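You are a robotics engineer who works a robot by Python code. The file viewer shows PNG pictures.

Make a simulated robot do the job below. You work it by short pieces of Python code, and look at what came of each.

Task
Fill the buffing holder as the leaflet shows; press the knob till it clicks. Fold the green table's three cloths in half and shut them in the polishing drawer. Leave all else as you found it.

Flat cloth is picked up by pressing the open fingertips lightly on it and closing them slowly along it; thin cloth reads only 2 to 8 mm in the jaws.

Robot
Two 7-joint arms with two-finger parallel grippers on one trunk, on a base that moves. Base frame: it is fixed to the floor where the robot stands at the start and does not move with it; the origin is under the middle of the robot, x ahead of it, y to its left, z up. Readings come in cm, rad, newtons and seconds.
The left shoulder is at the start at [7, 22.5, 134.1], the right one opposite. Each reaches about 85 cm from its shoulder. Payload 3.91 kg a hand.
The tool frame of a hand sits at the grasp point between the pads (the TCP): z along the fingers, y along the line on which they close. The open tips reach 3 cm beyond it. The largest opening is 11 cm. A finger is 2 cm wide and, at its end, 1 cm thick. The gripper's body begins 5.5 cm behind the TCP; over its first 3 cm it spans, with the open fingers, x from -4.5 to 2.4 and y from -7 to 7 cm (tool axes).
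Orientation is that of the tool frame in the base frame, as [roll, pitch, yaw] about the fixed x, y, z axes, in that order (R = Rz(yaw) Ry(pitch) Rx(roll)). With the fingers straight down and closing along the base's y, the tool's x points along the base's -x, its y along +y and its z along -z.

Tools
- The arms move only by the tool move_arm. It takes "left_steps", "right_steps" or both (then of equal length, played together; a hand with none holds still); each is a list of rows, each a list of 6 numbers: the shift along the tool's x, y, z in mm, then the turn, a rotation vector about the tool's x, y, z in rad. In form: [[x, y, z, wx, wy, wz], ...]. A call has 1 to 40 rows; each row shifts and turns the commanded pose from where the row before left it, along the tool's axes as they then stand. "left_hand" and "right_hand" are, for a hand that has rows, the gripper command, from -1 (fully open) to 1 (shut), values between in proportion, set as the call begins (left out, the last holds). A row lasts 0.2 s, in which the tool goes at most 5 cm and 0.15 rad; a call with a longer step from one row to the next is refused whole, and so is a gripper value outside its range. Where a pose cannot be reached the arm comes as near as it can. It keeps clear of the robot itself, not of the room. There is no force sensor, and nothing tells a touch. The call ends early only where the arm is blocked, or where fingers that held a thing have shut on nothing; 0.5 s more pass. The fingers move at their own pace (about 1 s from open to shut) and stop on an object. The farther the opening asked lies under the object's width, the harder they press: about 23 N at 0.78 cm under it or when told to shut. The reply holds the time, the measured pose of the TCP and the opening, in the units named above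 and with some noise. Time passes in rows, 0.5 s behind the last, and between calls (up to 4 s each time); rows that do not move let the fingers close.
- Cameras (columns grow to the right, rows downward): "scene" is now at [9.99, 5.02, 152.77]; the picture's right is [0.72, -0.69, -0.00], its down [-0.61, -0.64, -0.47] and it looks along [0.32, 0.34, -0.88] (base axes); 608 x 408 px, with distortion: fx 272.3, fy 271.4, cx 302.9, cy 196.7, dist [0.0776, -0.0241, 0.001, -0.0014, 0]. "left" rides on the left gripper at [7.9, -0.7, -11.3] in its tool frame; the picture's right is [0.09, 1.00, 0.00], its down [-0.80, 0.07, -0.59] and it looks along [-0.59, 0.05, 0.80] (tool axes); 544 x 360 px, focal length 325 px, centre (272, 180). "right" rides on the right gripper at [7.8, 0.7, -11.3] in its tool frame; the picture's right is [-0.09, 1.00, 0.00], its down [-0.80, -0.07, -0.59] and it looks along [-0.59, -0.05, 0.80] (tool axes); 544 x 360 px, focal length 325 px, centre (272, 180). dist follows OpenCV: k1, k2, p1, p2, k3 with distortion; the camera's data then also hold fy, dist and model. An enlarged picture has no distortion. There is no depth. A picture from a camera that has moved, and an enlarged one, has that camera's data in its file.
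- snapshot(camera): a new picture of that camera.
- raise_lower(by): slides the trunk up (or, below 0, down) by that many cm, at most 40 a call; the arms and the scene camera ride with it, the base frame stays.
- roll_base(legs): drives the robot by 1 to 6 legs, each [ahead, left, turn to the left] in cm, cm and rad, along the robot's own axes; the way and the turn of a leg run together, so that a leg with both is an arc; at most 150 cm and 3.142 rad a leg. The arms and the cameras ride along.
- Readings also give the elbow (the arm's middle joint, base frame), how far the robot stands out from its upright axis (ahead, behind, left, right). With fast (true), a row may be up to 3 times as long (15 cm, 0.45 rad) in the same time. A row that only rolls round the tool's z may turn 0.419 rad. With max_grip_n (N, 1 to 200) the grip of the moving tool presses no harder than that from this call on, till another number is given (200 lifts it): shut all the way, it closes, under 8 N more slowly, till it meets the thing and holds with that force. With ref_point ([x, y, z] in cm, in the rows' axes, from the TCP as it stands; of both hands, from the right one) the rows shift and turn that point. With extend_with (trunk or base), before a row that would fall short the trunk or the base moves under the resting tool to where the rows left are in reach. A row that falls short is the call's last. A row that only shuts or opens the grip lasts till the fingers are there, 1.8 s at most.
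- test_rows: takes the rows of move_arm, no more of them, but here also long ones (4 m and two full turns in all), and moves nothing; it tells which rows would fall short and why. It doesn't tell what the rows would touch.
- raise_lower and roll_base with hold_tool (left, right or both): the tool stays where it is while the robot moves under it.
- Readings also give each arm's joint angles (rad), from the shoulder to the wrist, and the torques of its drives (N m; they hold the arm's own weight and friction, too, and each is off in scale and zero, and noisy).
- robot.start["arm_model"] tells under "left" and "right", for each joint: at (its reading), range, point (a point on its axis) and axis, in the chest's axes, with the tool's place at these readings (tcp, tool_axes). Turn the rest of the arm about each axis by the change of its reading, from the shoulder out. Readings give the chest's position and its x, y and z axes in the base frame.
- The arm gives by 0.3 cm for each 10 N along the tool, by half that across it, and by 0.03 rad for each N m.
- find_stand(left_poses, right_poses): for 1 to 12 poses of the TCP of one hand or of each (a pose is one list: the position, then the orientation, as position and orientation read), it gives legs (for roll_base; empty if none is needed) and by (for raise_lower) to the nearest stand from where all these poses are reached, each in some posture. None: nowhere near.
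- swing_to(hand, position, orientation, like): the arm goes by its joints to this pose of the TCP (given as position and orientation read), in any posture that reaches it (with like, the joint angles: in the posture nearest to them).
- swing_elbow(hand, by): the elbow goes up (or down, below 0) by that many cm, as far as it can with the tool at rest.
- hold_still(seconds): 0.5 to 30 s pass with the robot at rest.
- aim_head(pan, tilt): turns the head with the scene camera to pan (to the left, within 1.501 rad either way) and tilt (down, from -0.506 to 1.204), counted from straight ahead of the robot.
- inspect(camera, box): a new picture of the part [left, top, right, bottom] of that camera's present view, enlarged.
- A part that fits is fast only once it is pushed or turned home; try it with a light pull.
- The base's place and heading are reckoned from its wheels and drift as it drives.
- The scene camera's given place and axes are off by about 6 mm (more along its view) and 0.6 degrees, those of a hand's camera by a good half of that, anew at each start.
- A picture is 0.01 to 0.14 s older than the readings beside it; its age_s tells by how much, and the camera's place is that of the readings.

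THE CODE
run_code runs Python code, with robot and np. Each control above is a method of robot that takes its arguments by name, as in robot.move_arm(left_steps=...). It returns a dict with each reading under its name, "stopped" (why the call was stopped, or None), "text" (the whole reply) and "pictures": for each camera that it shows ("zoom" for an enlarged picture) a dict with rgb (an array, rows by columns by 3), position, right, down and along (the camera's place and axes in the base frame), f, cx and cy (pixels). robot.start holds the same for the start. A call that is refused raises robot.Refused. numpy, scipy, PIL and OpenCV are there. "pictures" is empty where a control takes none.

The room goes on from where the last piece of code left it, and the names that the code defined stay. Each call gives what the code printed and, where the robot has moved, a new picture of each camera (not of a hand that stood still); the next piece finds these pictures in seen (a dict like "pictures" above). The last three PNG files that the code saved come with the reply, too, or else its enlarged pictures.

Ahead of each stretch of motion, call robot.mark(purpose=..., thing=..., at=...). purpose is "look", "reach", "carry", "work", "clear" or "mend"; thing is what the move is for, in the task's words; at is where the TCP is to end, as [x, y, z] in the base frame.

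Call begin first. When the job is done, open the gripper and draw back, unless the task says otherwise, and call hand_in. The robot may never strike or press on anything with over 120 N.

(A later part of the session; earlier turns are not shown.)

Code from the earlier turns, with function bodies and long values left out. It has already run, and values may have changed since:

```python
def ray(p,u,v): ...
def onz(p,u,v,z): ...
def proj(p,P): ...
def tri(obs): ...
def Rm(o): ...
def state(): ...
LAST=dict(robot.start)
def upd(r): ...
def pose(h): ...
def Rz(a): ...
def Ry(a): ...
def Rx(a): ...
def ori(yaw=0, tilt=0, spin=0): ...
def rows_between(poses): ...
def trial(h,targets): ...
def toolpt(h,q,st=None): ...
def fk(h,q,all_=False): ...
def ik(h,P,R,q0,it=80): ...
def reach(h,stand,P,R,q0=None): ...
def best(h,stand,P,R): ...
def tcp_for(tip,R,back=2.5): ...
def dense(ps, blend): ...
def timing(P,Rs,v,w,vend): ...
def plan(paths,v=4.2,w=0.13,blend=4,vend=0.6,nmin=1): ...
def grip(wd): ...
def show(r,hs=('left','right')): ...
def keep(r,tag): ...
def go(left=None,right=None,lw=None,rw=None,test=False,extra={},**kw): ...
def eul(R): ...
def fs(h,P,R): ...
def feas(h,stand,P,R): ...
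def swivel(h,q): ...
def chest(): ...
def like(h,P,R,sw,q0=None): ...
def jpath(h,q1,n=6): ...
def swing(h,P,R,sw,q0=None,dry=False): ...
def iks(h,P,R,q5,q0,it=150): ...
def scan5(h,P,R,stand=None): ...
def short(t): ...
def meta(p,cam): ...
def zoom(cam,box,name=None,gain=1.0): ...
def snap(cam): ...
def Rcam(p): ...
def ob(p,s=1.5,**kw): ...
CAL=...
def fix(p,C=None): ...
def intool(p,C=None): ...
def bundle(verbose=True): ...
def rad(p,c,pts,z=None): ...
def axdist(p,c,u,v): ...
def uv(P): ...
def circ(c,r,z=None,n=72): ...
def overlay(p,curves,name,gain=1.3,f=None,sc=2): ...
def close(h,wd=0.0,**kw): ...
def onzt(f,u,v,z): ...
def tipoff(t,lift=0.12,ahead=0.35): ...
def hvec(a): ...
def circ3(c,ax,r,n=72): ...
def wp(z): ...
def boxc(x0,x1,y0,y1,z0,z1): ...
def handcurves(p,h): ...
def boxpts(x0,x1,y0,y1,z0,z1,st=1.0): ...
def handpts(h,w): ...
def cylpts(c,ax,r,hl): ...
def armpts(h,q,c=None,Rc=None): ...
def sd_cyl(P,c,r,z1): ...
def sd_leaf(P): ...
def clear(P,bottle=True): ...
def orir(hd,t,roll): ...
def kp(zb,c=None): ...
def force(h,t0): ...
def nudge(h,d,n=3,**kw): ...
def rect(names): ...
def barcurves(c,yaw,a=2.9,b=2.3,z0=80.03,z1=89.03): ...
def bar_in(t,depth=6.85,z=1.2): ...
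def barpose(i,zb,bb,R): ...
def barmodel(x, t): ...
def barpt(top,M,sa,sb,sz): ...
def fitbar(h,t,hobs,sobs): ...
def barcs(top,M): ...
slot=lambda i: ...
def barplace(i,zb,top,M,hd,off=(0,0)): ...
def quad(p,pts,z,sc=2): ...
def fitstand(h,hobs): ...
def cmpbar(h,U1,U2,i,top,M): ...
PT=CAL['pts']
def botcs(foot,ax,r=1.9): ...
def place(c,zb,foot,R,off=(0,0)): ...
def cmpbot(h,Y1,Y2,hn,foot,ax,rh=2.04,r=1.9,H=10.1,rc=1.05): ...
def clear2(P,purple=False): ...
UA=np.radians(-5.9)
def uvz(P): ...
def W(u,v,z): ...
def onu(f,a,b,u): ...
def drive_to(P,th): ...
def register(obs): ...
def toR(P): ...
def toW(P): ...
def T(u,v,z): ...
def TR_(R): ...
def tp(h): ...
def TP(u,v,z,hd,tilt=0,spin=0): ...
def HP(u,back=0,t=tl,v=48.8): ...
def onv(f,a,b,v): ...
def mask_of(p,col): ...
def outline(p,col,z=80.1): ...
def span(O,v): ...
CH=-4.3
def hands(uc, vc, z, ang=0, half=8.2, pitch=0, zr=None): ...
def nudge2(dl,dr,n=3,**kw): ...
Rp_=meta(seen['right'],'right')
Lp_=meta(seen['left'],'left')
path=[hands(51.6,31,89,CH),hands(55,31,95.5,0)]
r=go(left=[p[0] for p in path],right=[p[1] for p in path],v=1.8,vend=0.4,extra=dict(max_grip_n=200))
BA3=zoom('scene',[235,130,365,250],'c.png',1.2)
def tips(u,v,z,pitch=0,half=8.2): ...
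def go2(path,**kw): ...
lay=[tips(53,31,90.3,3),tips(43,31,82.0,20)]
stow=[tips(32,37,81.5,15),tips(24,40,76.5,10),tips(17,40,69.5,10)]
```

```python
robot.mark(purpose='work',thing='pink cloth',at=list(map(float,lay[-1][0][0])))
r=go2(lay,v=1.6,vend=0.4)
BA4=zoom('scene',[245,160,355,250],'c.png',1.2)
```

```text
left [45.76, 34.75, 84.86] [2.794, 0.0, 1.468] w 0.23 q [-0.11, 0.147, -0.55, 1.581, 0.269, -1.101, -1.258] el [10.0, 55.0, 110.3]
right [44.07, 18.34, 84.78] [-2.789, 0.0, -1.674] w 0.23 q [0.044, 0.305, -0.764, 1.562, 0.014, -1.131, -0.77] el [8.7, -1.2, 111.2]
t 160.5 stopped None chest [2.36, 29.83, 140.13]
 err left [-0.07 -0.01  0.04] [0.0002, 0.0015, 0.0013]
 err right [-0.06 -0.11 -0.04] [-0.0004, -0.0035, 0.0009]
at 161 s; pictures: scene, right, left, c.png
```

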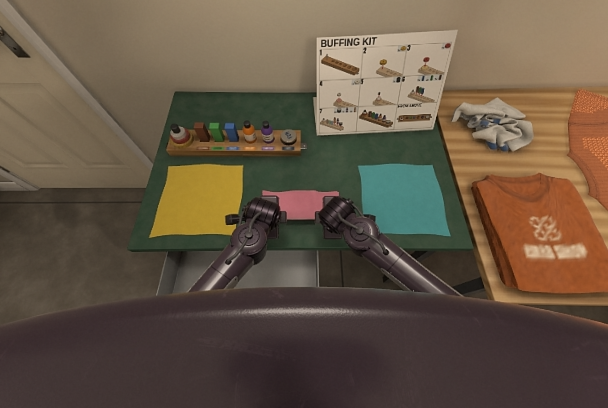

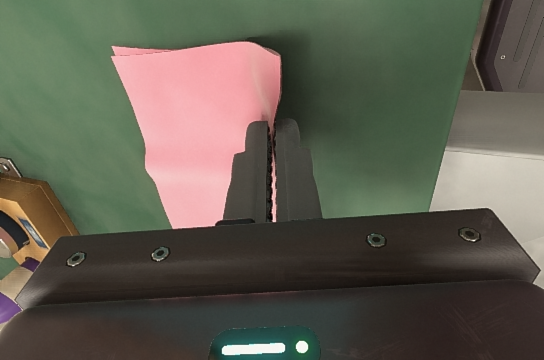

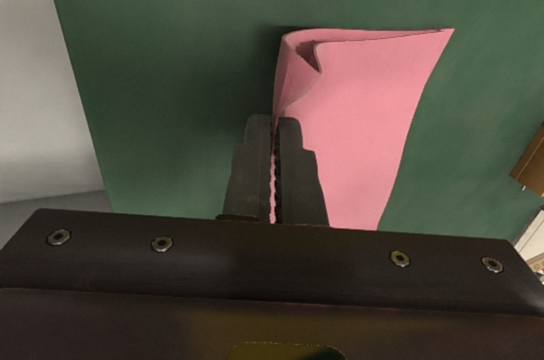

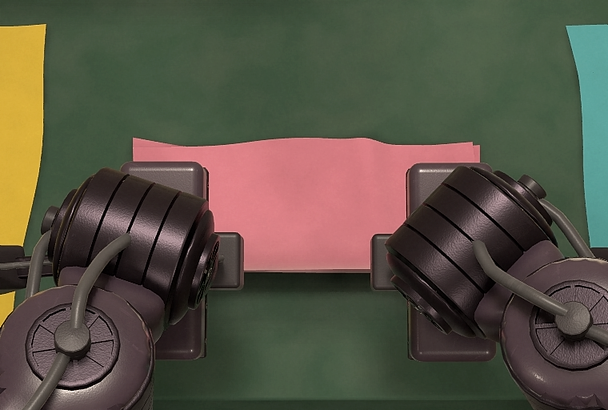

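```python
stow=[tips(42,31,91.5,5),tips(33.5,40.3,91.5,3),tips(31.8,40.3,79.5,5),tips(19.5,40.3,69.3,15)]
pss=go2(stow,test=True,v=2.0,vend=0.4,blend=3)
def dclear(P,D=28):
    Q=np.array([uvz(toW(p)) for p in P])
    def box(c,hs): d=np.abs(Q-c)-hs; return (np.linalg.norm(np.maximum(d,0),axis=1)+np.minimum(d.max(1),0)).min()
    return dict(table=box([67,31,78.8],[32.35,50,1.3]),front=box([36.4-D,48.8,72],[0.5,24.6,4.9]),rwall=box([59-D,25.6,72],[22,0.4,4.7]),lwall=box([59-D,71.7,72],[22,0.4,4.7]),floor=box([59-D,48.8,67],[22,23,0.5]))
def pathclear(pss,w=0.3):
    o={}
    for h in pss:
        hp=handpts(h,w)[::3]
        for p,R in pss[h]:
            for k,v in dclear(hp@R.T+p).items(): o[k]=min(o.get(k,99),round(float(v),1))
    return o
print(pathclear(pss))
robot.mark(purpose='carry',thing='pink cloth',at=list(map(float,stow[-1][0][0])))
r=go2(stow,v=2.0,vend=0.4,blend=3)
BA4=zoom('scene',[190,215,330,305],'c.png',1.5)
```

```text
rows 25 every row is in reach
{'table': 1.5, 'front': 3.0, 'rwall': 3.7, 'lwall': 14.0, 'floor': 1.5}
left [23.53, 46.46, 72.31] [2.888, -0.007, 1.47] w 0.23 q [-0.688, 0.049, -0.178, 1.545, 0.147, -0.602, -1.513] el [-6.0, 54.4, 115.7]
right [21.93, 30.1, 72.33] [-2.883, 0.0, -1.676] w 0.23 q [0.031, 0.208, -1.47, 1.237, 0.374, -0.976, -0.41] el [7.5, 2.4, 110.4]
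t 166.0 stopped None chest [2.14, 29.92, 140.14]
 err left [-0.14  0.04  0.11] [0.0078, 0.0074, 0.0033]
 err right [-0.04 -0.01  0.13] [0.0003, 0.0032, -0.0011]
at 166 s; pictures: scene, right, left, c.png
```

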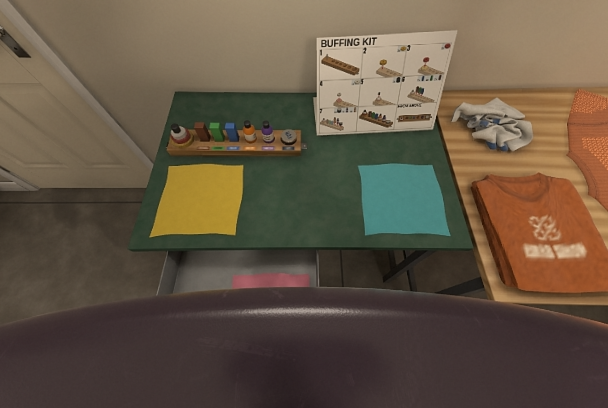

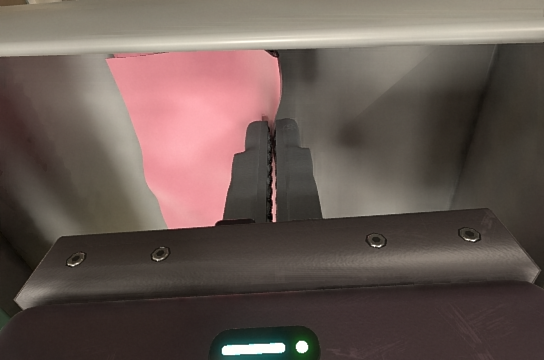

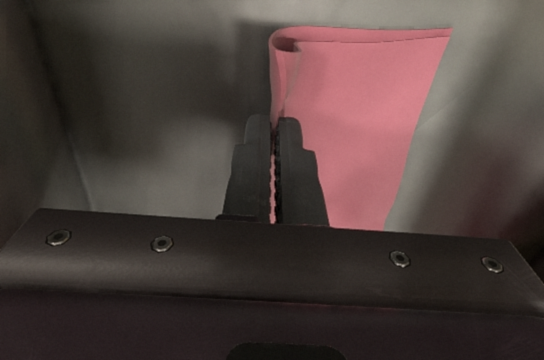

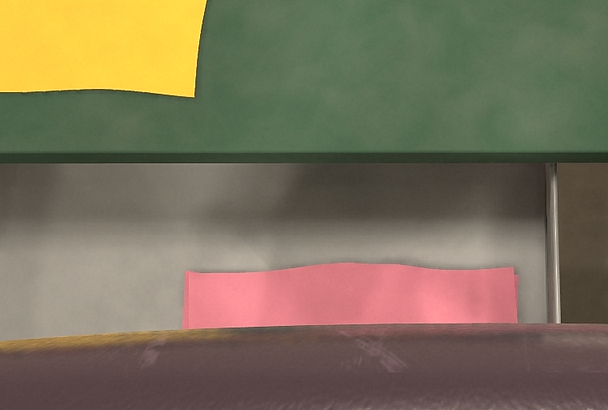

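```python
robot.mark(purpose='clear',thing='pink cloth',at=list(map(float,tips(20,40.3,80,5)[0][0])))
r=nudge2([0,0,0],[0,0,0],1,left_hand=grip(2.6),right_hand=grip(2.6))
r=go2([tips(19.2,40.3,73,12),tips(21,39.5,80,5)],v=2.5,vend=0.6,blend=2)
```

```text
left [18.72 48.5  72.3 ] moved [ 0.14 -0.04 -0.01] w 2.64 F [-30.71   8.52  38.99]
right [18.71 32.04 72.31] moved [ 0.02 -0.05 -0.02] w 2.64 F [-7.45  2.44 -4.53]
None
left [25.61, 45.48, 82.98] [3.06, -0.002, 1.463] w 2.64 q [-0.74, 0.082, -0.227, 1.944, 0.257, -1.112, -1.597] el [-7.2, 55.4, 116.7]
right [23.85, 29.07, 82.96] [-3.053, 0.0, -1.674] w 2.64 q [-0.084, 0.321, -1.161, 1.695, 0.145, -1.328, -0.529] el [4.4, -0.8, 111.1]
t 169.4 stopped None chest [2.18, 29.91, 140.11]
 err left [ 0.02  0.06 -0.01] [0.0026, 0.0054, -0.0037]
 err right [-0.04 -0.04 -0.03] [-0.0001, -0.0013, 0.0009]
at 169 s; pictures: scene, right, left
```

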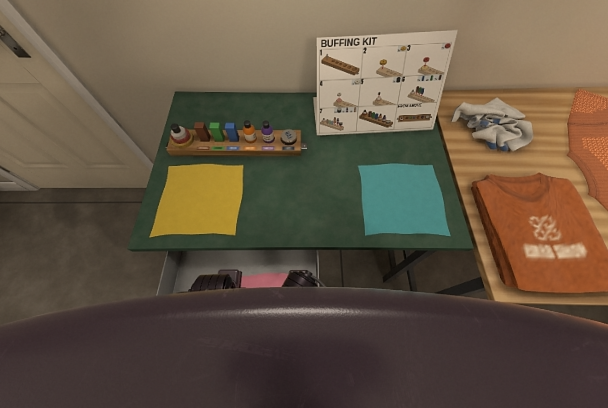

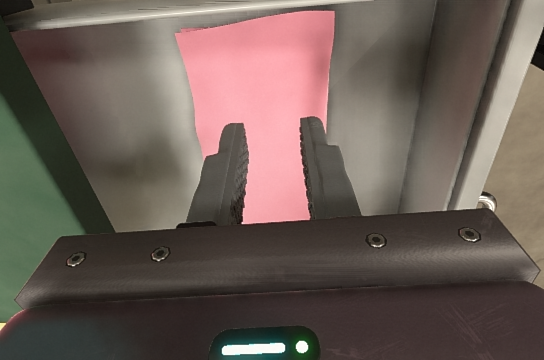

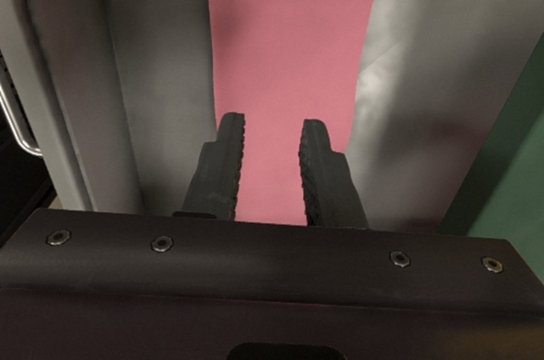

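```python
R6=meta(seen['right'],'right'); L6=meta(seen['left'],'left')
print('pink',[uvz(onz(fix(R6),a,b,67.8)) for a,b in ((334,11),(176,33),(328,118),(196,140))],[uvz(onz(fix(L6),a,b,67.8)) for a,b in ((210,0),(372,0),(216,120),(346,150))])
def midline(p,col):
    O=outline(p,col); s=O[np.abs(O[:,0]-51.2)<3]; vc=(s[s[:,1]<s[:,1].mean(),1].mean()+s[s[:,1]>s[:,1].mean(),1].mean())/2
    m=[np.mean([np.mean(span(O,vc+sg*8.2+k)) for k in (-3,-1.5,0,1.5,3)]) for sg in (1,-1)]
    print(col,'vc',vc,'mid',m,[np.round(span(O,v),1).tolist() for v in vc+np.array([-11,-8,-4,0,4,8,11])])
    return (np.mean(m),vc),-np.degrees(np.arctan2(m[0]-m[1],16.4))
YK,YH=midline(zoom('scene',[140,150,255,250]),'yellow'); TKc,TH=midline(zoom('scene',[345,150,465,250]),'teal'); print(YK,YH,TKc,TH)
VB=56.0; dv=VB-29.9
pth=[tips(28,38.5,87,0),tips(49,YK[1]-dv,86.5,0)]
pss=go2(pth,test=True); print(pathclear(pss,4.5))
```

```text
pink [array([17.28, 27.73, 67.8 ]), array([29.48, 28.36, 67.8 ]), array([17.61, 36.2 , 67.8 ]), array([30.12, 37.93, 67.8 ])] [array([17.23, 51.43, 67.8 ]), array([28.86, 52.32, 67.8 ]), array([17.51, 42.21, 67.8 ]), array([29.81, 39.64, 67.8 ])]
yellow vc 62.98648343780125 mid [np.float64(51.159589273858785), np.float64(51.34915445415167)] [[38.7, 63.8], [39.1, 63.7], [39.1, 64.1], [39.0, 64.3], [39.1, 64.0], [38.9, 63.5], [38.4, 63.2]]
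teal vc -1.1183047718046755 mid [np.float64(51.60301918185204), np.float64(51.4778486484664)] [[38.7, 63.8], [39.1, 63.8], [39.3, 64.3], [39.2, 64.6], [39.3, 64.4], [39.3, 64.0], [38.8, 63.9]]
(np.float64(51.25437186400523), np.float64(62.98648343780125)) 0.6622439693524296 (np.float64(51.54043391515922), np.float64(-1.1183047718046755)) -0.43729292861695984
rows 10 every row is in reach
{'table': 6.4, 'front': 9.3, 'rwall': 5.2, 'lwall': 21.5, 'floor': 12.2}
at 169 s; pictures: scene, 635_zoom.png, 636_zoom.png
```

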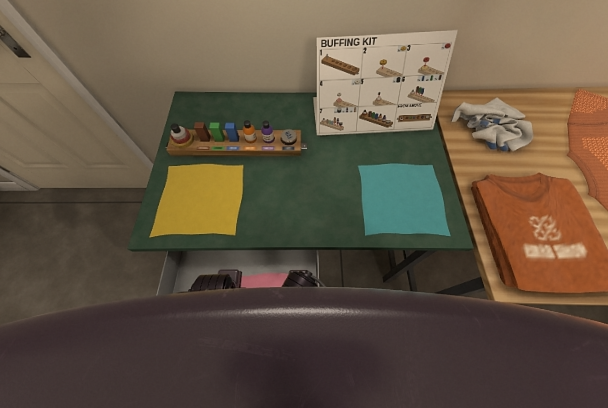

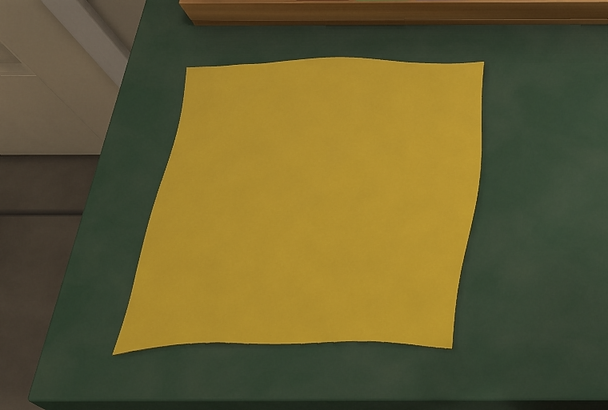

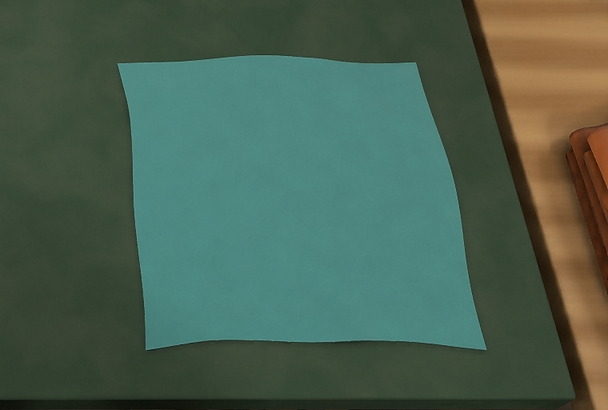

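```python
VB=6.0; dv=VB-29.9
pth=[tips(28,35,87,0),tips(50.5,TKc[1]-dv,85.5,0)]
pss=go2(pth,test=True); print(pathclear(pss,4.5))
robot.mark(purpose='reach',thing='teal cloth',at=list(map(float,hands(*TKc,83,TH)[0][0])))
r=go2(pth,lw=4.5,rw=4.5)
x,y,h=LAST['robot x, y, heading']; print(uvz(toW([x,y,0])))
r=upd(robot.roll_base(legs=[drive_to(T(-1.4,VB,0),UA)])); CAL['stand'][3]=CAL['stand'][2].copy(); STAND=3; show(r); print(r['robot x, y, heading'])
CA=zoom('scene',[195,95,345,215],'a.png',1.2)
```

```text
rows 11 every row is in reach
{'table': 5.4, 'front': 9.3, 'rwall': 5.2, 'lwall': 21.5, 'floor': 12.2}
left [53.46, 25.8, 88.56] [3.138, 0.003, 1.47] w 4.55 q [0.389, -0.133, -0.407, 1.063, -0.333, -1.456, -0.815] el [23.6, 45.6, 113.4]
right [51.85, 9.46, 88.53] [-3.14, -0.002, -1.67] w 4.52 q [0.241, -0.014, -0.133, 1.281, -0.262, -1.517, -1.178] el [15.9, 6.59, 111.5]
t 173.4 stopped None chest [2.59, 29.74, 140.14]
 err left [0.   0.1  0.06] [-0.0034, -0.0033, 0.0033]
 err right [0.1  0.07 0.03] [-0.0022, -0.0014, 0.0049]
[-1.44 29.79  0.  ]
left [50.9, 1.89, 88.58] [3.138, 0.002, 1.466] w 4.55 q [0.422, -0.113, -0.408, 1.033, -0.536, -1.436, -0.621] el [22.2, 22.3, 113.7]
right [49.25, -14.39, 88.51] [-3.14, -0.002, -1.675] w 4.52 q [0.241, -0.016, -0.133, 1.285, -0.262, -1.518, -1.178] el [13.3, -17.0, 111.4]
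t 176.6 stopped None chest [0.08, 6.05, 140.07]
[-0.53, 6.54, -0.108]
at 177 s; pictures: scene, right, left, a.png
```

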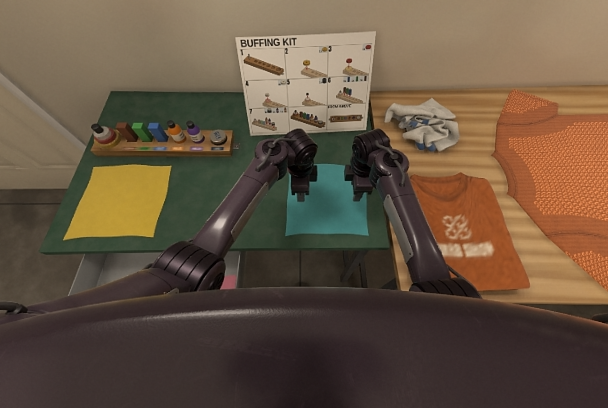

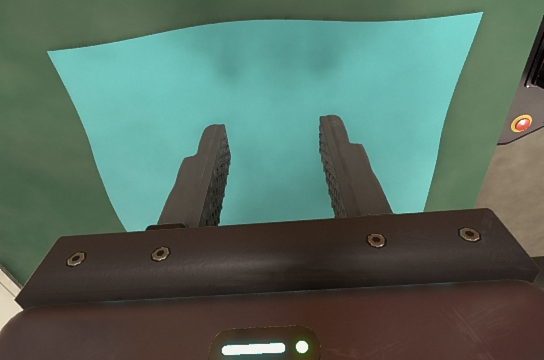

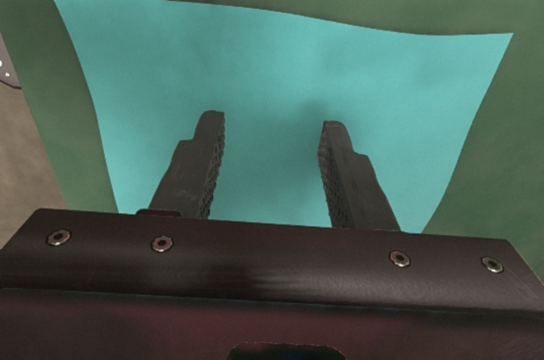

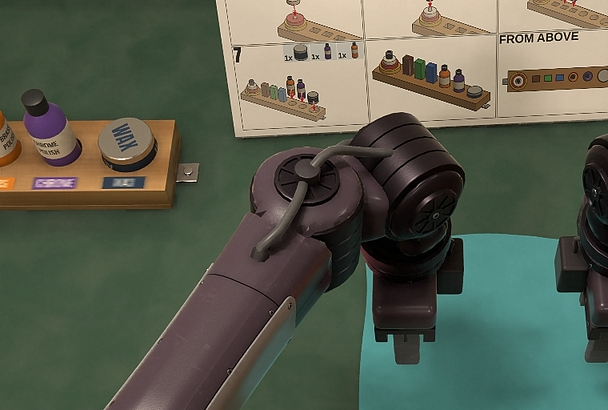

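```python
R7=meta(seen['right'],'right'); L7=meta(seen['left'],'left'); S7=meta(seen['scene'],'scene')
register([(R7,'tealFR',47,51),(R7,'tealNR',483,12),(L7,'tealFL',514,33),(CA,'hFR',175,120),(CA,'hNR',167,190),(S7,'yNL',63,240),(S7,'yNR',154,237),(S7,'tealNL',285,236)])
print(tp('left'),tp('right'))
r=go2([hands(*TKc,83.7,TH)],v=2.0,vend=0.3)
TL0=np.array(LAST['left_joint torques']); TR0=np.array(LAST['right_joint torques'])
robot.mark(purpose='work',thing='teal cloth',at=list(map(float,hands(*TKc,83,TH)[0][0])))
r=nudge2([0,0,82.96-tp('left')[2]],[0,0,82.93-tp('right')[2]],4)
```

```text
stand [0.0218, -0.049, 0.004] [-1.17 -0.93  1.57 -0.39  0.22 -3.32  0.17 -0.32 -2.19 -0.37 -0.29 -0.26
 -0.91 -0.18 -0.08  0.17]
[50.6   7.04 88.58] [50.7  -9.32 88.51]
left [51.95, 1.92, 83.74] [3.14, 0.002, 1.457] w 4.55 q [0.525, -0.122, -0.487, 0.759, -0.452, -1.243, -0.667] el [24.7, 21.7, 115.3]
right [50.06, -14.38, 83.71] [3.141, -0.002, -1.682] w 4.52 q [0.307, 0.0, -0.171, 1.068, -0.236, -1.363, -1.168] el [15.1, -17.6, 112.1]
t 178.3 stopped None chest [0.12, 6.18, 140.07]
 err left [0.05 0.1  0.04] [-0.0022, -0.0014, 0.0008]
 err right [0.03 0.09 0.01] [-0.0019, 0.0008, 0.0034]
left [51.63  7.1  83.13] moved [-0.02 -0.08 -0.61] w 3.56 F [ 2.23 -0.62 -5.  ]
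right [51.49 -9.21 83.05] moved [-0.01  0.01 -0.66] w 4.52 F [-0.31  0.43 -3.37]
None
at 180 s; pictures: scene, right, left
```

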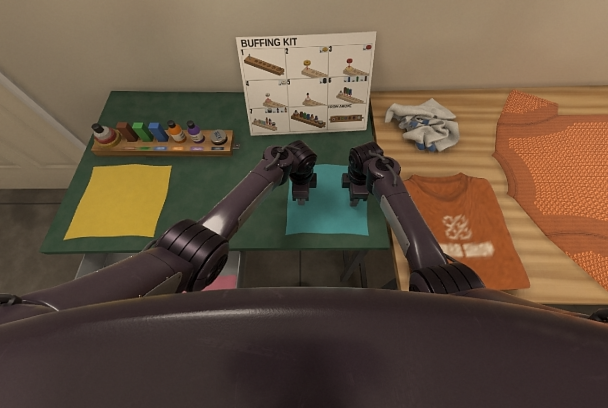

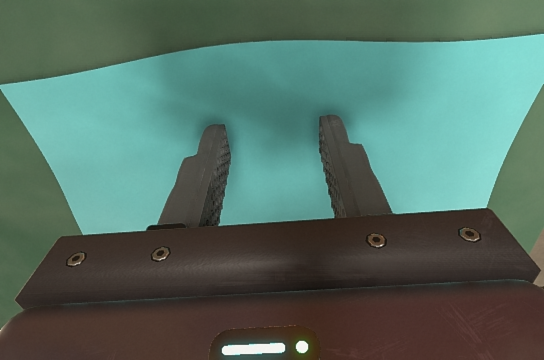

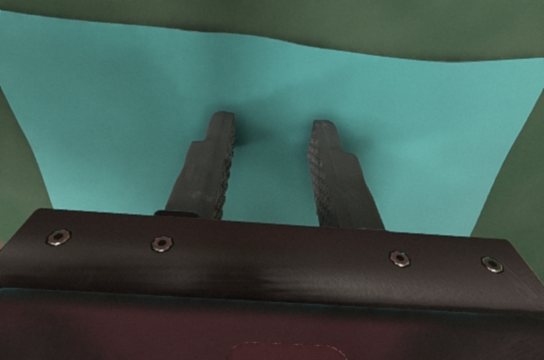

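```python
CB=zoom('left',[150,20,400,200],'a.png',1.4); print(r['text'])
```

```text
clock: 180.0
left_position: [51.93, 1.84, 83.13]
left_orientation: [-3.142, 0.002, 1.456]
left_gripper_width: 3.56
left_joint angles: [0.541, -0.131, -0.496, 0.716, -0.44, -1.216, -0.677]
left_joint torques: [15.51, -5.0, 1.63, 6.79, 0.01, -0.01, -0.2]
left_elbow: [25.0, 21.4, 115.6]
right_position: [50.05, -14.37, 83.05]
right_orientation: [-3.14, -0.002, -1.682]
right_gripper_width: 4.52
right_joint angles: [0.316, 0.002, -0.178, 1.038, -0.232, -1.339, -1.168]
right_joint torques: [8.18, -1.2, 0.42, 6.41, 0.04, -0.3, 0.02]
right_elbow: [15.3, -17.6, 112.2]
left joints allow a turn about the tool's z of: [3.316, -0.524]
right joints allow a turn about the tool's z of: [1.396, -4.014]
trunk travel left (down, up): [-89.6, 4.4]
robot x, y, heading: [-0.52, 6.54, -0.108]
stands out: [58.0, 26.0, 29.0, 28.0]
chest position: [0.06, 6.19, 140.08]
chest axes: [[0.9946, -0.1037, -0.0036], [0.1037, 0.9946, 0.0004], [0.0036, -0.0008, 1.0]]
head pan, tilt: [0.0, 1.1]
at 180 s; pictures: a.png
```

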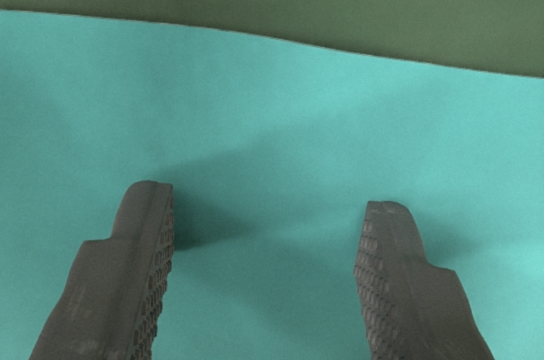

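```python
r=nudge2([0,0,0],[0,0,0],1,left_hand=1,right_hand=1,max_grip_n=7.5)
BA1=zoom('left',[150,20,400,200],'a.png',1.4); BA3=zoom('scene',[270,150,385,250],'c.png',1.2)
```

```text
left [51.58  7.14 83.13] moved [-0.04  0.04  0.  ] w 0.23 F [ 1.51  0.67 -5.14]
right [51.46 -9.24 83.04] moved [-0.03 -0.02 -0.01] w 0.23 F [-0.42 -0.2  -2.44]
None
at 185 s; pictures: scene, right, left, a.png, c.png
```

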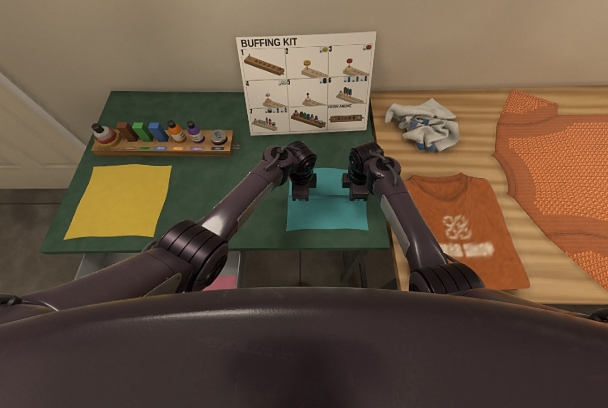

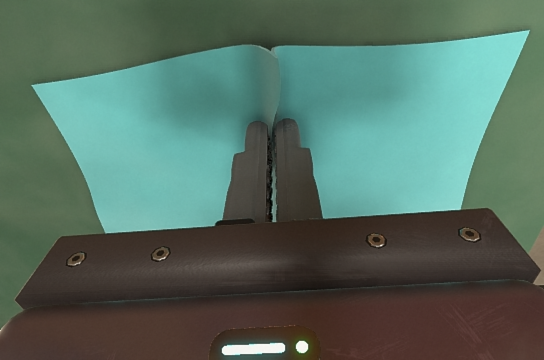

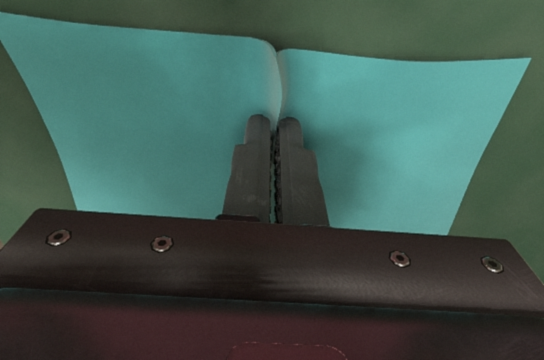

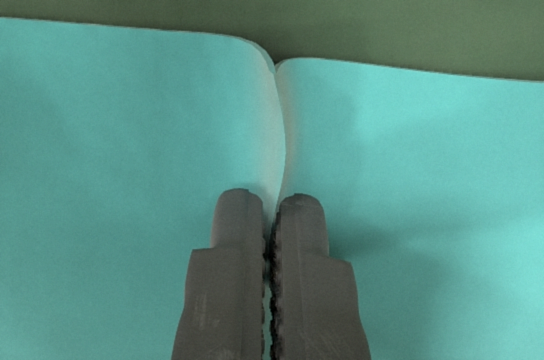

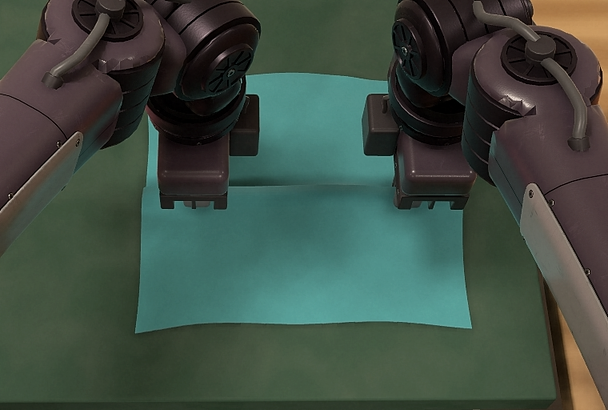

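```python
x,y,h=LAST['robot x, y, heading']; vb=uvz(toW([x,y,0]))[1]; print(vb)
pth=[tips(51.3,TKc[1],88,0),tips(49,TKc[1]+1.5,93.5,0),tips(37,vb+3.5,93.5,2)]
go2(pth,test=True)
robot.mark(purpose='work',thing='teal cloth',at=list(map(float,pth[-1][0][0])))
r=go2(pth,v=2.0,vend=0.4,blend=3,extra=dict(max_grip_n=200))
BA3=zoom('scene',[225,165,365,285],'c.png',1.2)
assert r['stopped'] is None and min(r['left_gripper_width'],r['right_gripper_width'])>0.12
robot.mark(purpose='carry',thing='teal cloth',at=list(map(float,tips(19.5,57.5,69.8,15)[0][0])))
r=upd(robot.roll_base(legs=[drive_to(T(-1.4,54,0),UA-CAL['stand'][3][2])])); CAL['stand'][4]=CAL['stand'][3].copy(); STAND=4; show(r); print(r['robot x, y, heading'])
CC=zoom('scene',[225,100,405,220],'a.png',1.2); CD=zoom('scene',[215,190,415,310],'b.png',1.5)
```

```text
6.17371309200047
rows 9 every row is in reach
left [38.46, 14.14, 96.42] [3.11, 0.003, 1.464] w 0.23 q [1.248, 0.632, -1.784, 1.869, -1.236, -0.398, 1.197] el [34.3, 41.6, 131.6]
right [36.7, -2.17, 96.46] [-3.105, 0.002, -1.679] w 0.23 q [-0.096, 0.014, -0.463, 1.874, -0.262, -1.751, -0.846] el [3.1, -16.2, 110.0]
t 190.5 stopped None chest [0.02, 6.34, 140.03]
 err left [ 0.03  0.02 -0.08] [-0.0026, 0.0036, 0.0002]
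 err right [ 0.02  0.01 -0.04] [0.0018, -0.0019, -0.0012]
left [42.89, 62.12, 96.43] [3.109, 0.003, 1.468] w 0.23 q [1.248, 0.634, -1.784, 1.869, -1.236, -0.398, 1.197] el [38.7, 89.5, 131.6]
right [41.21, 45.83, 96.42] [-3.107, -0.005, -1.675] w 0.23 q [-0.091, 0.017, -0.469, 1.869, -0.26, -1.754, -0.841] el [7.8, 31.5, 110.0]
t 194.2 stopped None chest [4.48, 54.21, 140.03]
[4.08, 54.14, -0.101]
at 194 s; pictures: scene, right, left, c.png, a.png, b.png
```

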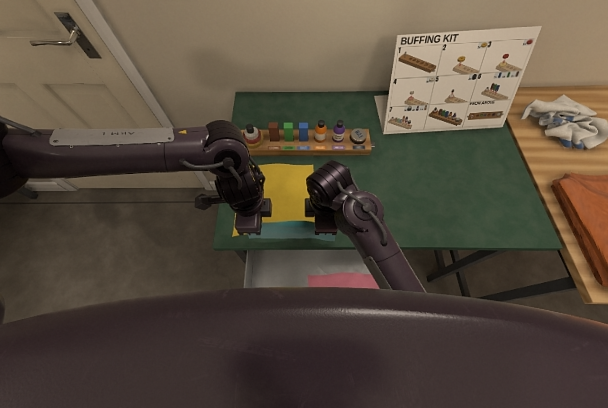

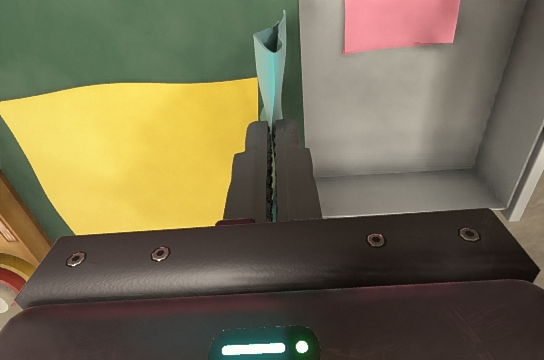

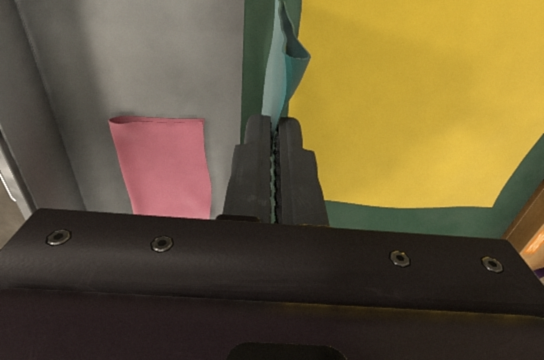

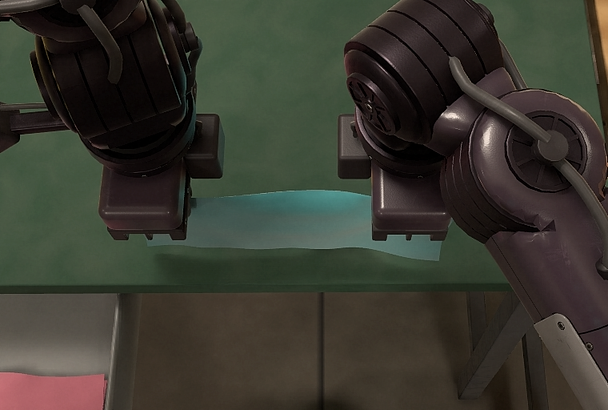

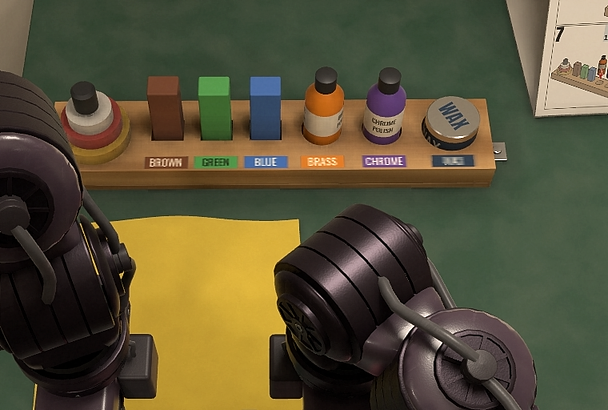

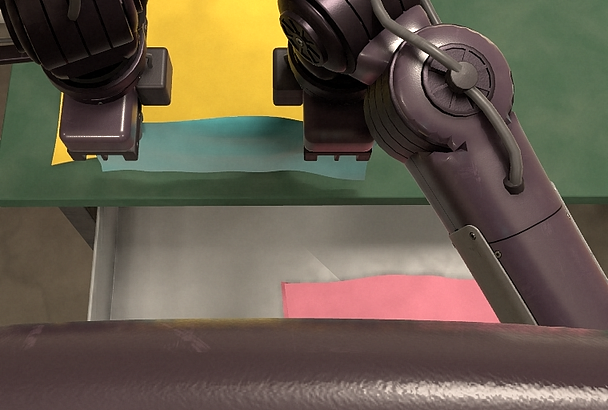

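```python
R8=meta(seen['right'],'right'); L8=meta(seen['left'],'left')
register([(CC,'hFR',487,99),(CC,'hNR',495,168),(CC,'yFR',300,220),(CC,'lfBL',535,116),(CD,'yNL',50,165),(R8,'yNR',258,78),(R8,'yFR',0,102),(L8,'yFR',492,208)])
print(tp('left'),tp('right'))
f=fix(R8); print('drawer corner floor',uvz(onz(f,477,169,67.5)),'wall',uvz(onz(f,330,174,67.5)),'pink',uvz(onz(f,345,53,67.7)),uvz(onz(f,455,43,67.9)))
stow=[tips(33,57.3,91,3),tips(32.2,57.3,80,5),tips(20.5,57.3,69.6,15)]
pss=go2(stow,test=True,v=2.0,vend=0.4,blend=3); print(pathclear(pss))
```

```text
stand [0.2573, -0.3764, -0.001] [-0.44  0.44  0.29  0.65 -0.75  0.34  0.91  0.9   0.63  0.47 -0.43 -0.23
 -7.45  1.06  0.18 -1.49]
[36.6  65.87 96.43] [36.58 49.5  96.42]
drawer corner floor [ 9.52 70.88 67.5 ] wall [30.86 70.29 67.5 ] pink [29.3 52.7 67.7] [16.9 52.6 67.9]
rows 17 every row is in reach
{'table': 1.8, 'front': 4.0, 'rwall': 14.3, 'lwall': 3.4, 'floor': 1.8}
at 196 s; pictures: scene
```

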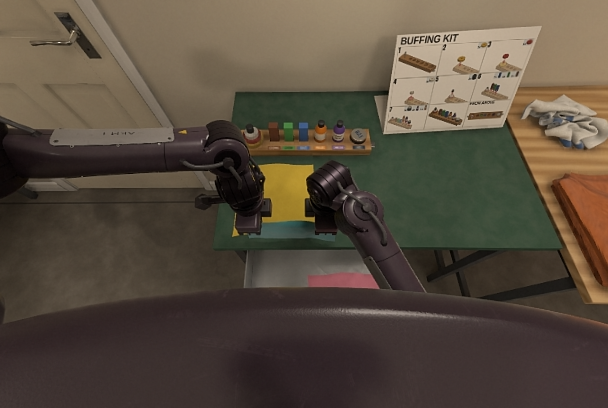

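```python
stow=[tips(33,56.6,91,3),tips(32.2,56.6,80,5),tips(20.3,56.6,69.6,15)]
r=go2(stow,v=2.0,vend=0.4,blend=3)
CD=zoom('scene',[235,225,395,305],'b.png',1.5)
```

```text
left [25.83, 62.72, 72.57] [2.878, -0.002, 1.469] w 0.23 q [0.7, 0.415, -2.267, 1.492, -0.141, -0.904, 0.74] el [31.3, 84.7, 117.8]
right [24.15, 46.41, 72.51] [-2.883, -0.002, -1.674] w 0.23 q [-0.094, 0.4, -1.274, 1.407, 0.368, -0.895, -0.571] el [5.7, 21.4, 111.8]
t 199.3 stopped None chest [4.28, 54.1, 140.09]
 err left [ 0.03 -0.07  0.07] [0.0018, -0.002, 0.0002]
 err right [ 0.02 -0.07  0.01] [-0.0017, 0.0034, -0.0012]
at 199 s; pictures: scene, right, left, b.png
```

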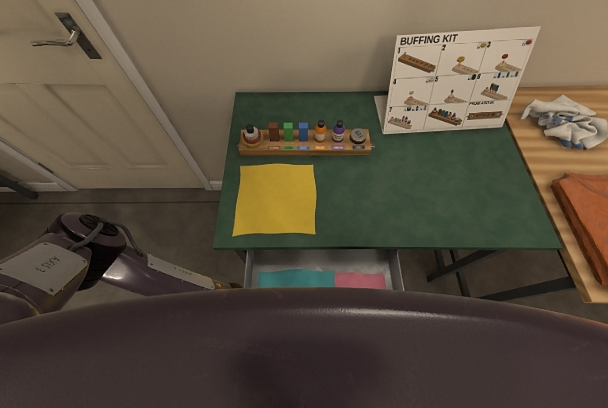

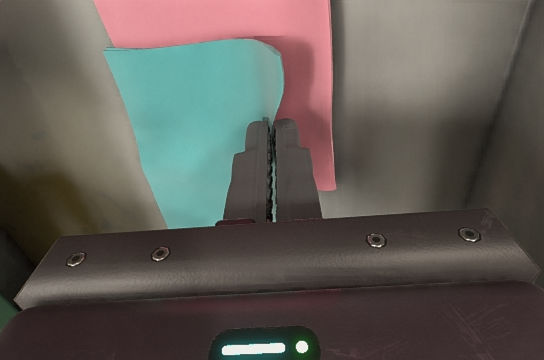

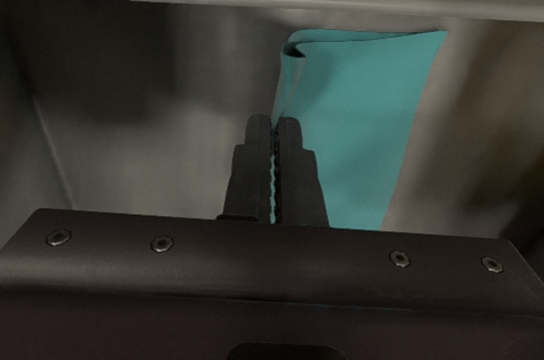

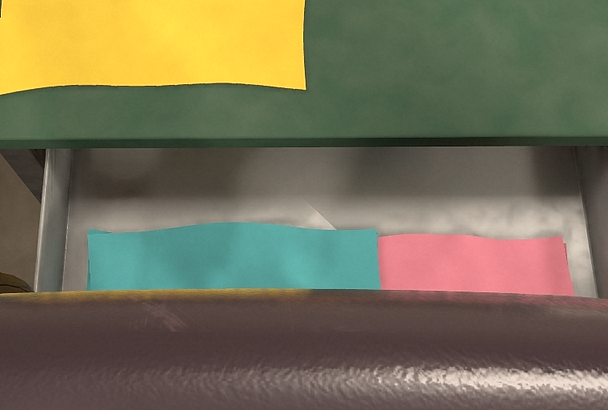

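```python
YK,YH=midline(zoom('scene',[220,150,330,250]),'yellow'); print(YK,YH)
toY=[tips(20,56.6,73,12),tips(25,58,86,3),tips(47,YK[1],87,0),hands(*YK,85.5,YH),hands(*YK,83.7,YH)]
ylift=[tips(51,YK[1],88,0),tips(49,YK[1]-1,93,0),tips(31,52,91.5,2),tips(26.5,50,80.3,3),tips(14.5,50,70.0,5)]
pss=go2(toY,test=True,blend=3); print(pathclear(pss,4.5))
pss=go2(toY+ylift,test=True,blend=3); print(pathclear(pss,0.3))
```

```text
yellow vc 62.94210694556355 mid [np.float64(51.289288224350784), np.float64(51.462550889863074)] [[38.8, 63.9], [39.1, 63.7], [39.4, 64.0], [39.0, 64.4], [39.1, 64.2], [39.0, 63.6], [38.4, 63.5]]
(np.float64(51.375919557106926), np.float64(62.94210694556355)) 0.6052957416956257
rows 14 every row is in reach
{'table': 0.6, 'front': 3.9, 'rwall': 13.6, 'lwall': 4.0, 'floor': 1.3}
rows 28 every row is in reach
{'table': 1.3, 'front': 1.1, 'rwall': 8.8, 'lwall': 4.2, 'floor': 1.8}
at 199 s; pictures: scene, 668_zoom.png
```

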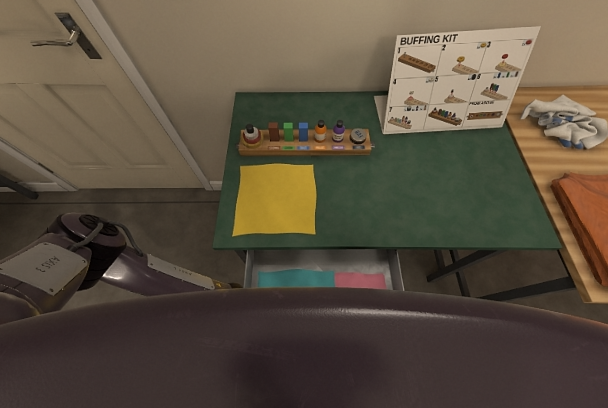

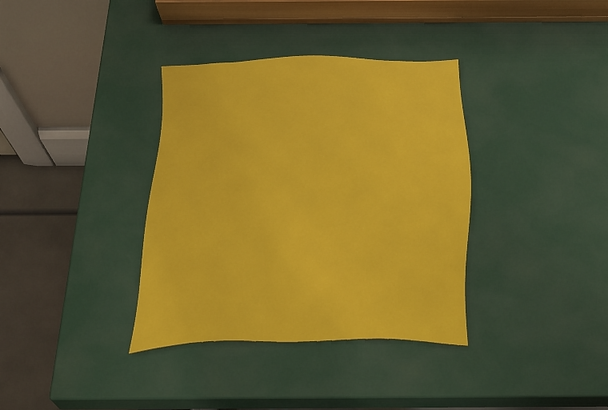

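```python
robot.mark(purpose='clear',thing='teal cloth',at=list(map(float,toY[1][0][0])))
r=upd(robot.move_arm(left_steps=[[0]*6],right_steps=[[0]*6],left_hand=grip(2.6),right_hand=grip(2.6)))
robot.mark(purpose='reach',thing='yellow cloth',at=list(map(float,hands(*YK,83,YH)[0][0])))
r=go2(toY,blend=3,lw=4.5,rw=4.5,vend=0.3)
TL0=np.array(LAST['left_joint torques']); TR0=np.array(LAST['right_joint torques']); print(tp('left'),tp('right'))
```

```text
left [58.13, 65.89, 83.57] [-3.142, 0.004, 1.482] w 4.52 q [1.045, 0.34, -1.698, 0.864, -1.012, -0.182, 0.515] el [38.9, 81.4, 125.3]
right [56.66, 49.55, 83.67] [3.14, -0.002, -1.66] w 4.52 q [0.539, -0.18, -0.478, 0.707, -0.314, -1.246, -0.784] el [25.9, 35.6, 115.8]
t 204.4 stopped None chest [4.69, 54.16, 140.03]
 err left [ 0.09  0.02 -0.13] [-0.004, -0.0, 0.0026]
 err right [ 0.11  0.01 -0.03] [-0.0018, 0.0018, 0.0022]
[51.37 71.17 83.57] [51.58 54.77 83.67]
at 204 s; pictures: scene, right, left
```

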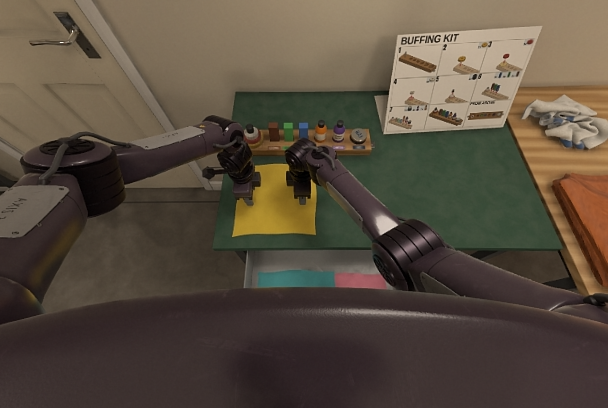

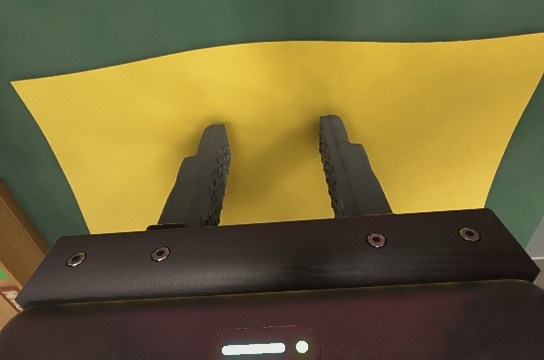

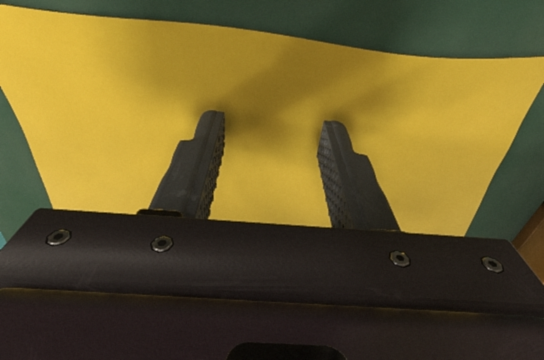

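```python
robot.mark(purpose='work',thing='yellow cloth',at=list(map(float,hands(*YK,83,YH)[0][0])))
r=nudge2([0,0,82.96-tp('left')[2]],[0,0,82.94-tp('right')[2]],4)
fl,fr=force('left',TL0)[2],force('right',TR0)[2]
if -10<fl<-2.3 and -10<fr<-2.3:
    r=nudge2([0,0,0],[0,0,0],1,left_hand=1,right_hand=1,max_grip_n=7.5)
```

```text
left [51.36 71.13 83.13] moved [-0.02 -0.04 -0.44] w 4.52 F [ 0.17 -1.77 -6.99]
right [51.57 54.79 83.07] moved [ 0.    0.02 -0.6 ] w 4.52 F [ 1.65  0.85 -2.45]
None
left [51.35 71.14 83.13] moved [-0.01  0.01  0.  ] w 0.23 F [-0.13 -0.79 -4.74]
right [51.59 54.81 83.07] moved [0.02 0.02 0.  ] w 0.23 F [-0.17 -0.81 -2.15]
None
at 209 s; pictures: scene, right, left
```

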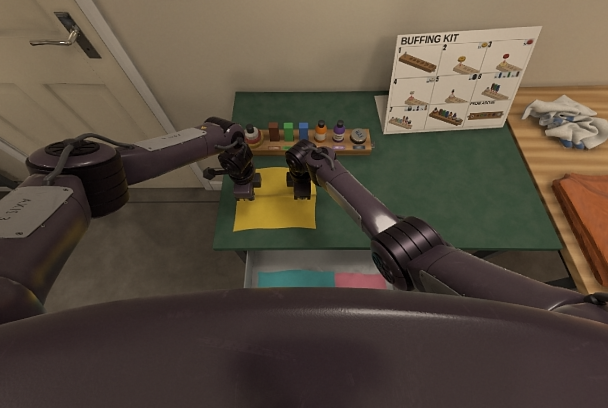

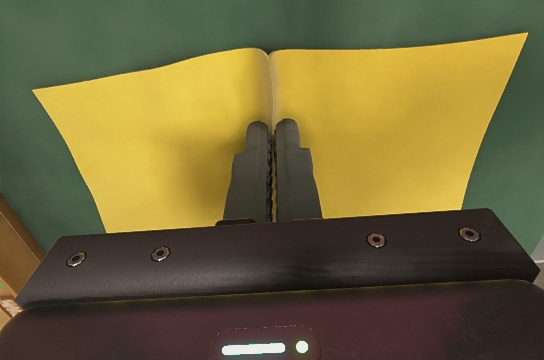

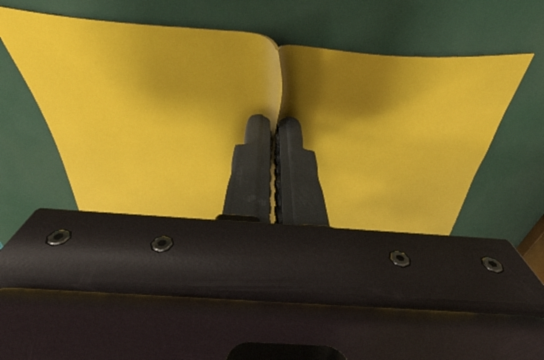

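```python
up=[tips(51.2,YK[1],88,0),tips(48.5,YK[1]-1,93,0),tips(30,51.5,91,2)]
go2(up,test=True,v=2.0,vend=0.4,blend=3)
robot.mark(purpose='carry',thing='yellow cloth',at=list(map(float,tips(14.5,50,70.0,5)[0][0])))
r=go2(up,v=2.0,vend=0.4,blend=3,extra=dict(max_grip_n=200))
down=[tips(26.3,50,80.6,3),tips(14.5,50,70.0,6)]
pss=go2(down,test=True,v=2.0,vend=0.4,blend=3); print(pathclear(pss,2.6))
```

```text
rows 18 every row is in reach
left [35.64, 56.42, 93.83] [3.114, -0.002, 1.475] w 0.23 q [1.126, 0.435, -1.81, 1.885, -1.276, -0.546, 1.426] el [39.3, 84.1, 127.6]
right [33.91, 40.09, 93.9] [-3.112, 0.0, -1.67] w 0.23 q [1.126, 0.634, -1.817, 1.984, -1.218, -0.562, 1.295] el [29.7, 12.6, 128.7]
t 214.3 stopped None chest [4.54, 54.01, 140.06]
 err left [ 0.05 -0.24 -0.17] [0.0027, 0.0071, 0.0062]
 err right [-0.02 -0.26 -0.1 ] [0.0005, 0.0053, 0.0028]
rows 15 every row is in reach
{'table': 6.0, 'front': 1.0, 'rwall': 8.8, 'lwall': 7.4, 'floor': 2.3}
at 214 s; pictures: scene, right, left
```

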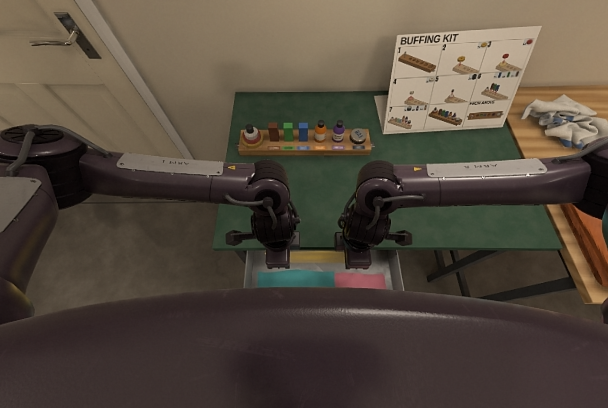

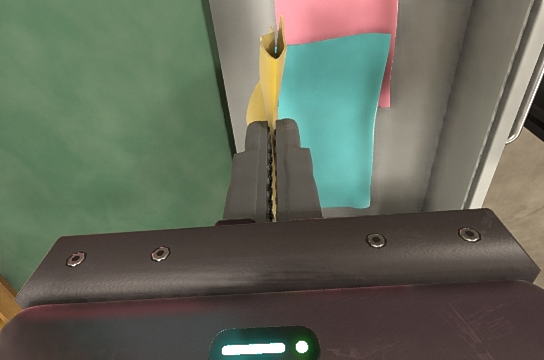

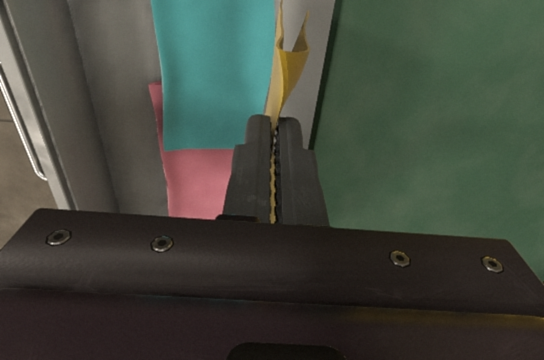

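```python
down=[tips(26.6,50,80.8,3),tips(15.0,50,70.3,5)]
pss=go2(down,test=True,v=2.0,vend=0.4,blend=3); print(pathclear(pss,2.6))
r=go2(down,v=2.0,vend=0.4,blend=3)
```

```text
rows 14 every row is in reach
{'table': 5.9, 'front': 1.4, 'rwall': 9.0, 'lwall': 7.7, 'floor': 2.6}
left [20.44, 56.85, 73.12] [3.047, -0.002, 1.47] w 0.23 q [0.698, 0.211, -2.236, 1.442, -0.527, -0.829, 1.1] el [31.8, 78.7, 116.5]
right [18.77, 40.45, 73.26] [-3.049, 0.0, -1.67] w 0.23 q [0.667, 0.496, -2.201, 1.574, -0.305, -0.836, 0.785] el [23.2, 16.6, 117.9]
t 220.2 stopped None chest [4.36, 54.01, 139.98]
 err left [ 0.08  0.14 -0.17] [0.0012, -0.0075, 0.0012]
 err right [ 0.08  0.05 -0.03] [-0.0005, -0.0053, 0.0028]
at 220 s; pictures: scene, right, left
```

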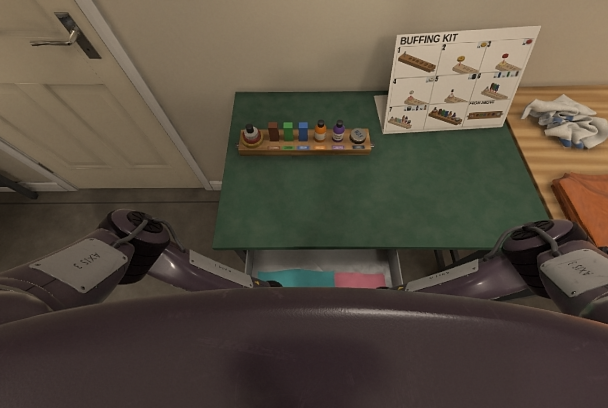

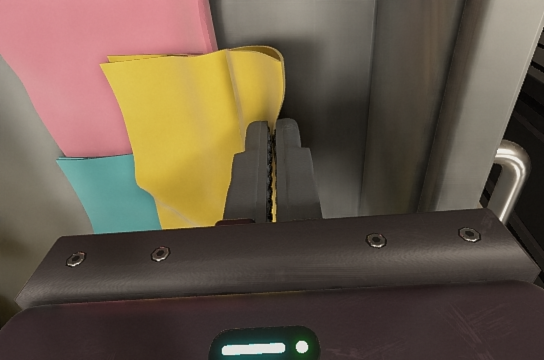

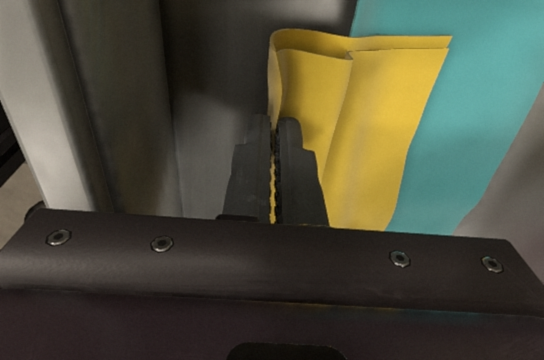

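```python
R9=meta(seen['right'],'right'); L9=meta(seen['left'],'left')
print([uvz(onz(fix(L9),a,b,68.1)) for a,b in ((452,36),(450,47),(388,228),(352,55))],[uvz(onz(fix(R9),a,b,68.1)) for a,b in ((100,64),(107,56),(160,222))])
zoom('left',[240,10,470,200],'a.png',1.6); zoom('right',[80,30,310,220],'b.png',1.1);
```

```text
[array([23.67, 62.79, 68.1 ]), array([23.79, 62.28, 68.1 ]), array([24.55, 49.76, 68.1 ]), array([18.9 , 61.57, 68.1 ])] [array([24.22, 38.28, 68.1 ]), array([23.66, 37.9 , 68.1 ]), array([24.42, 49.81, 68.1 ])]
at 220 s; pictures: a.png, b.png
```

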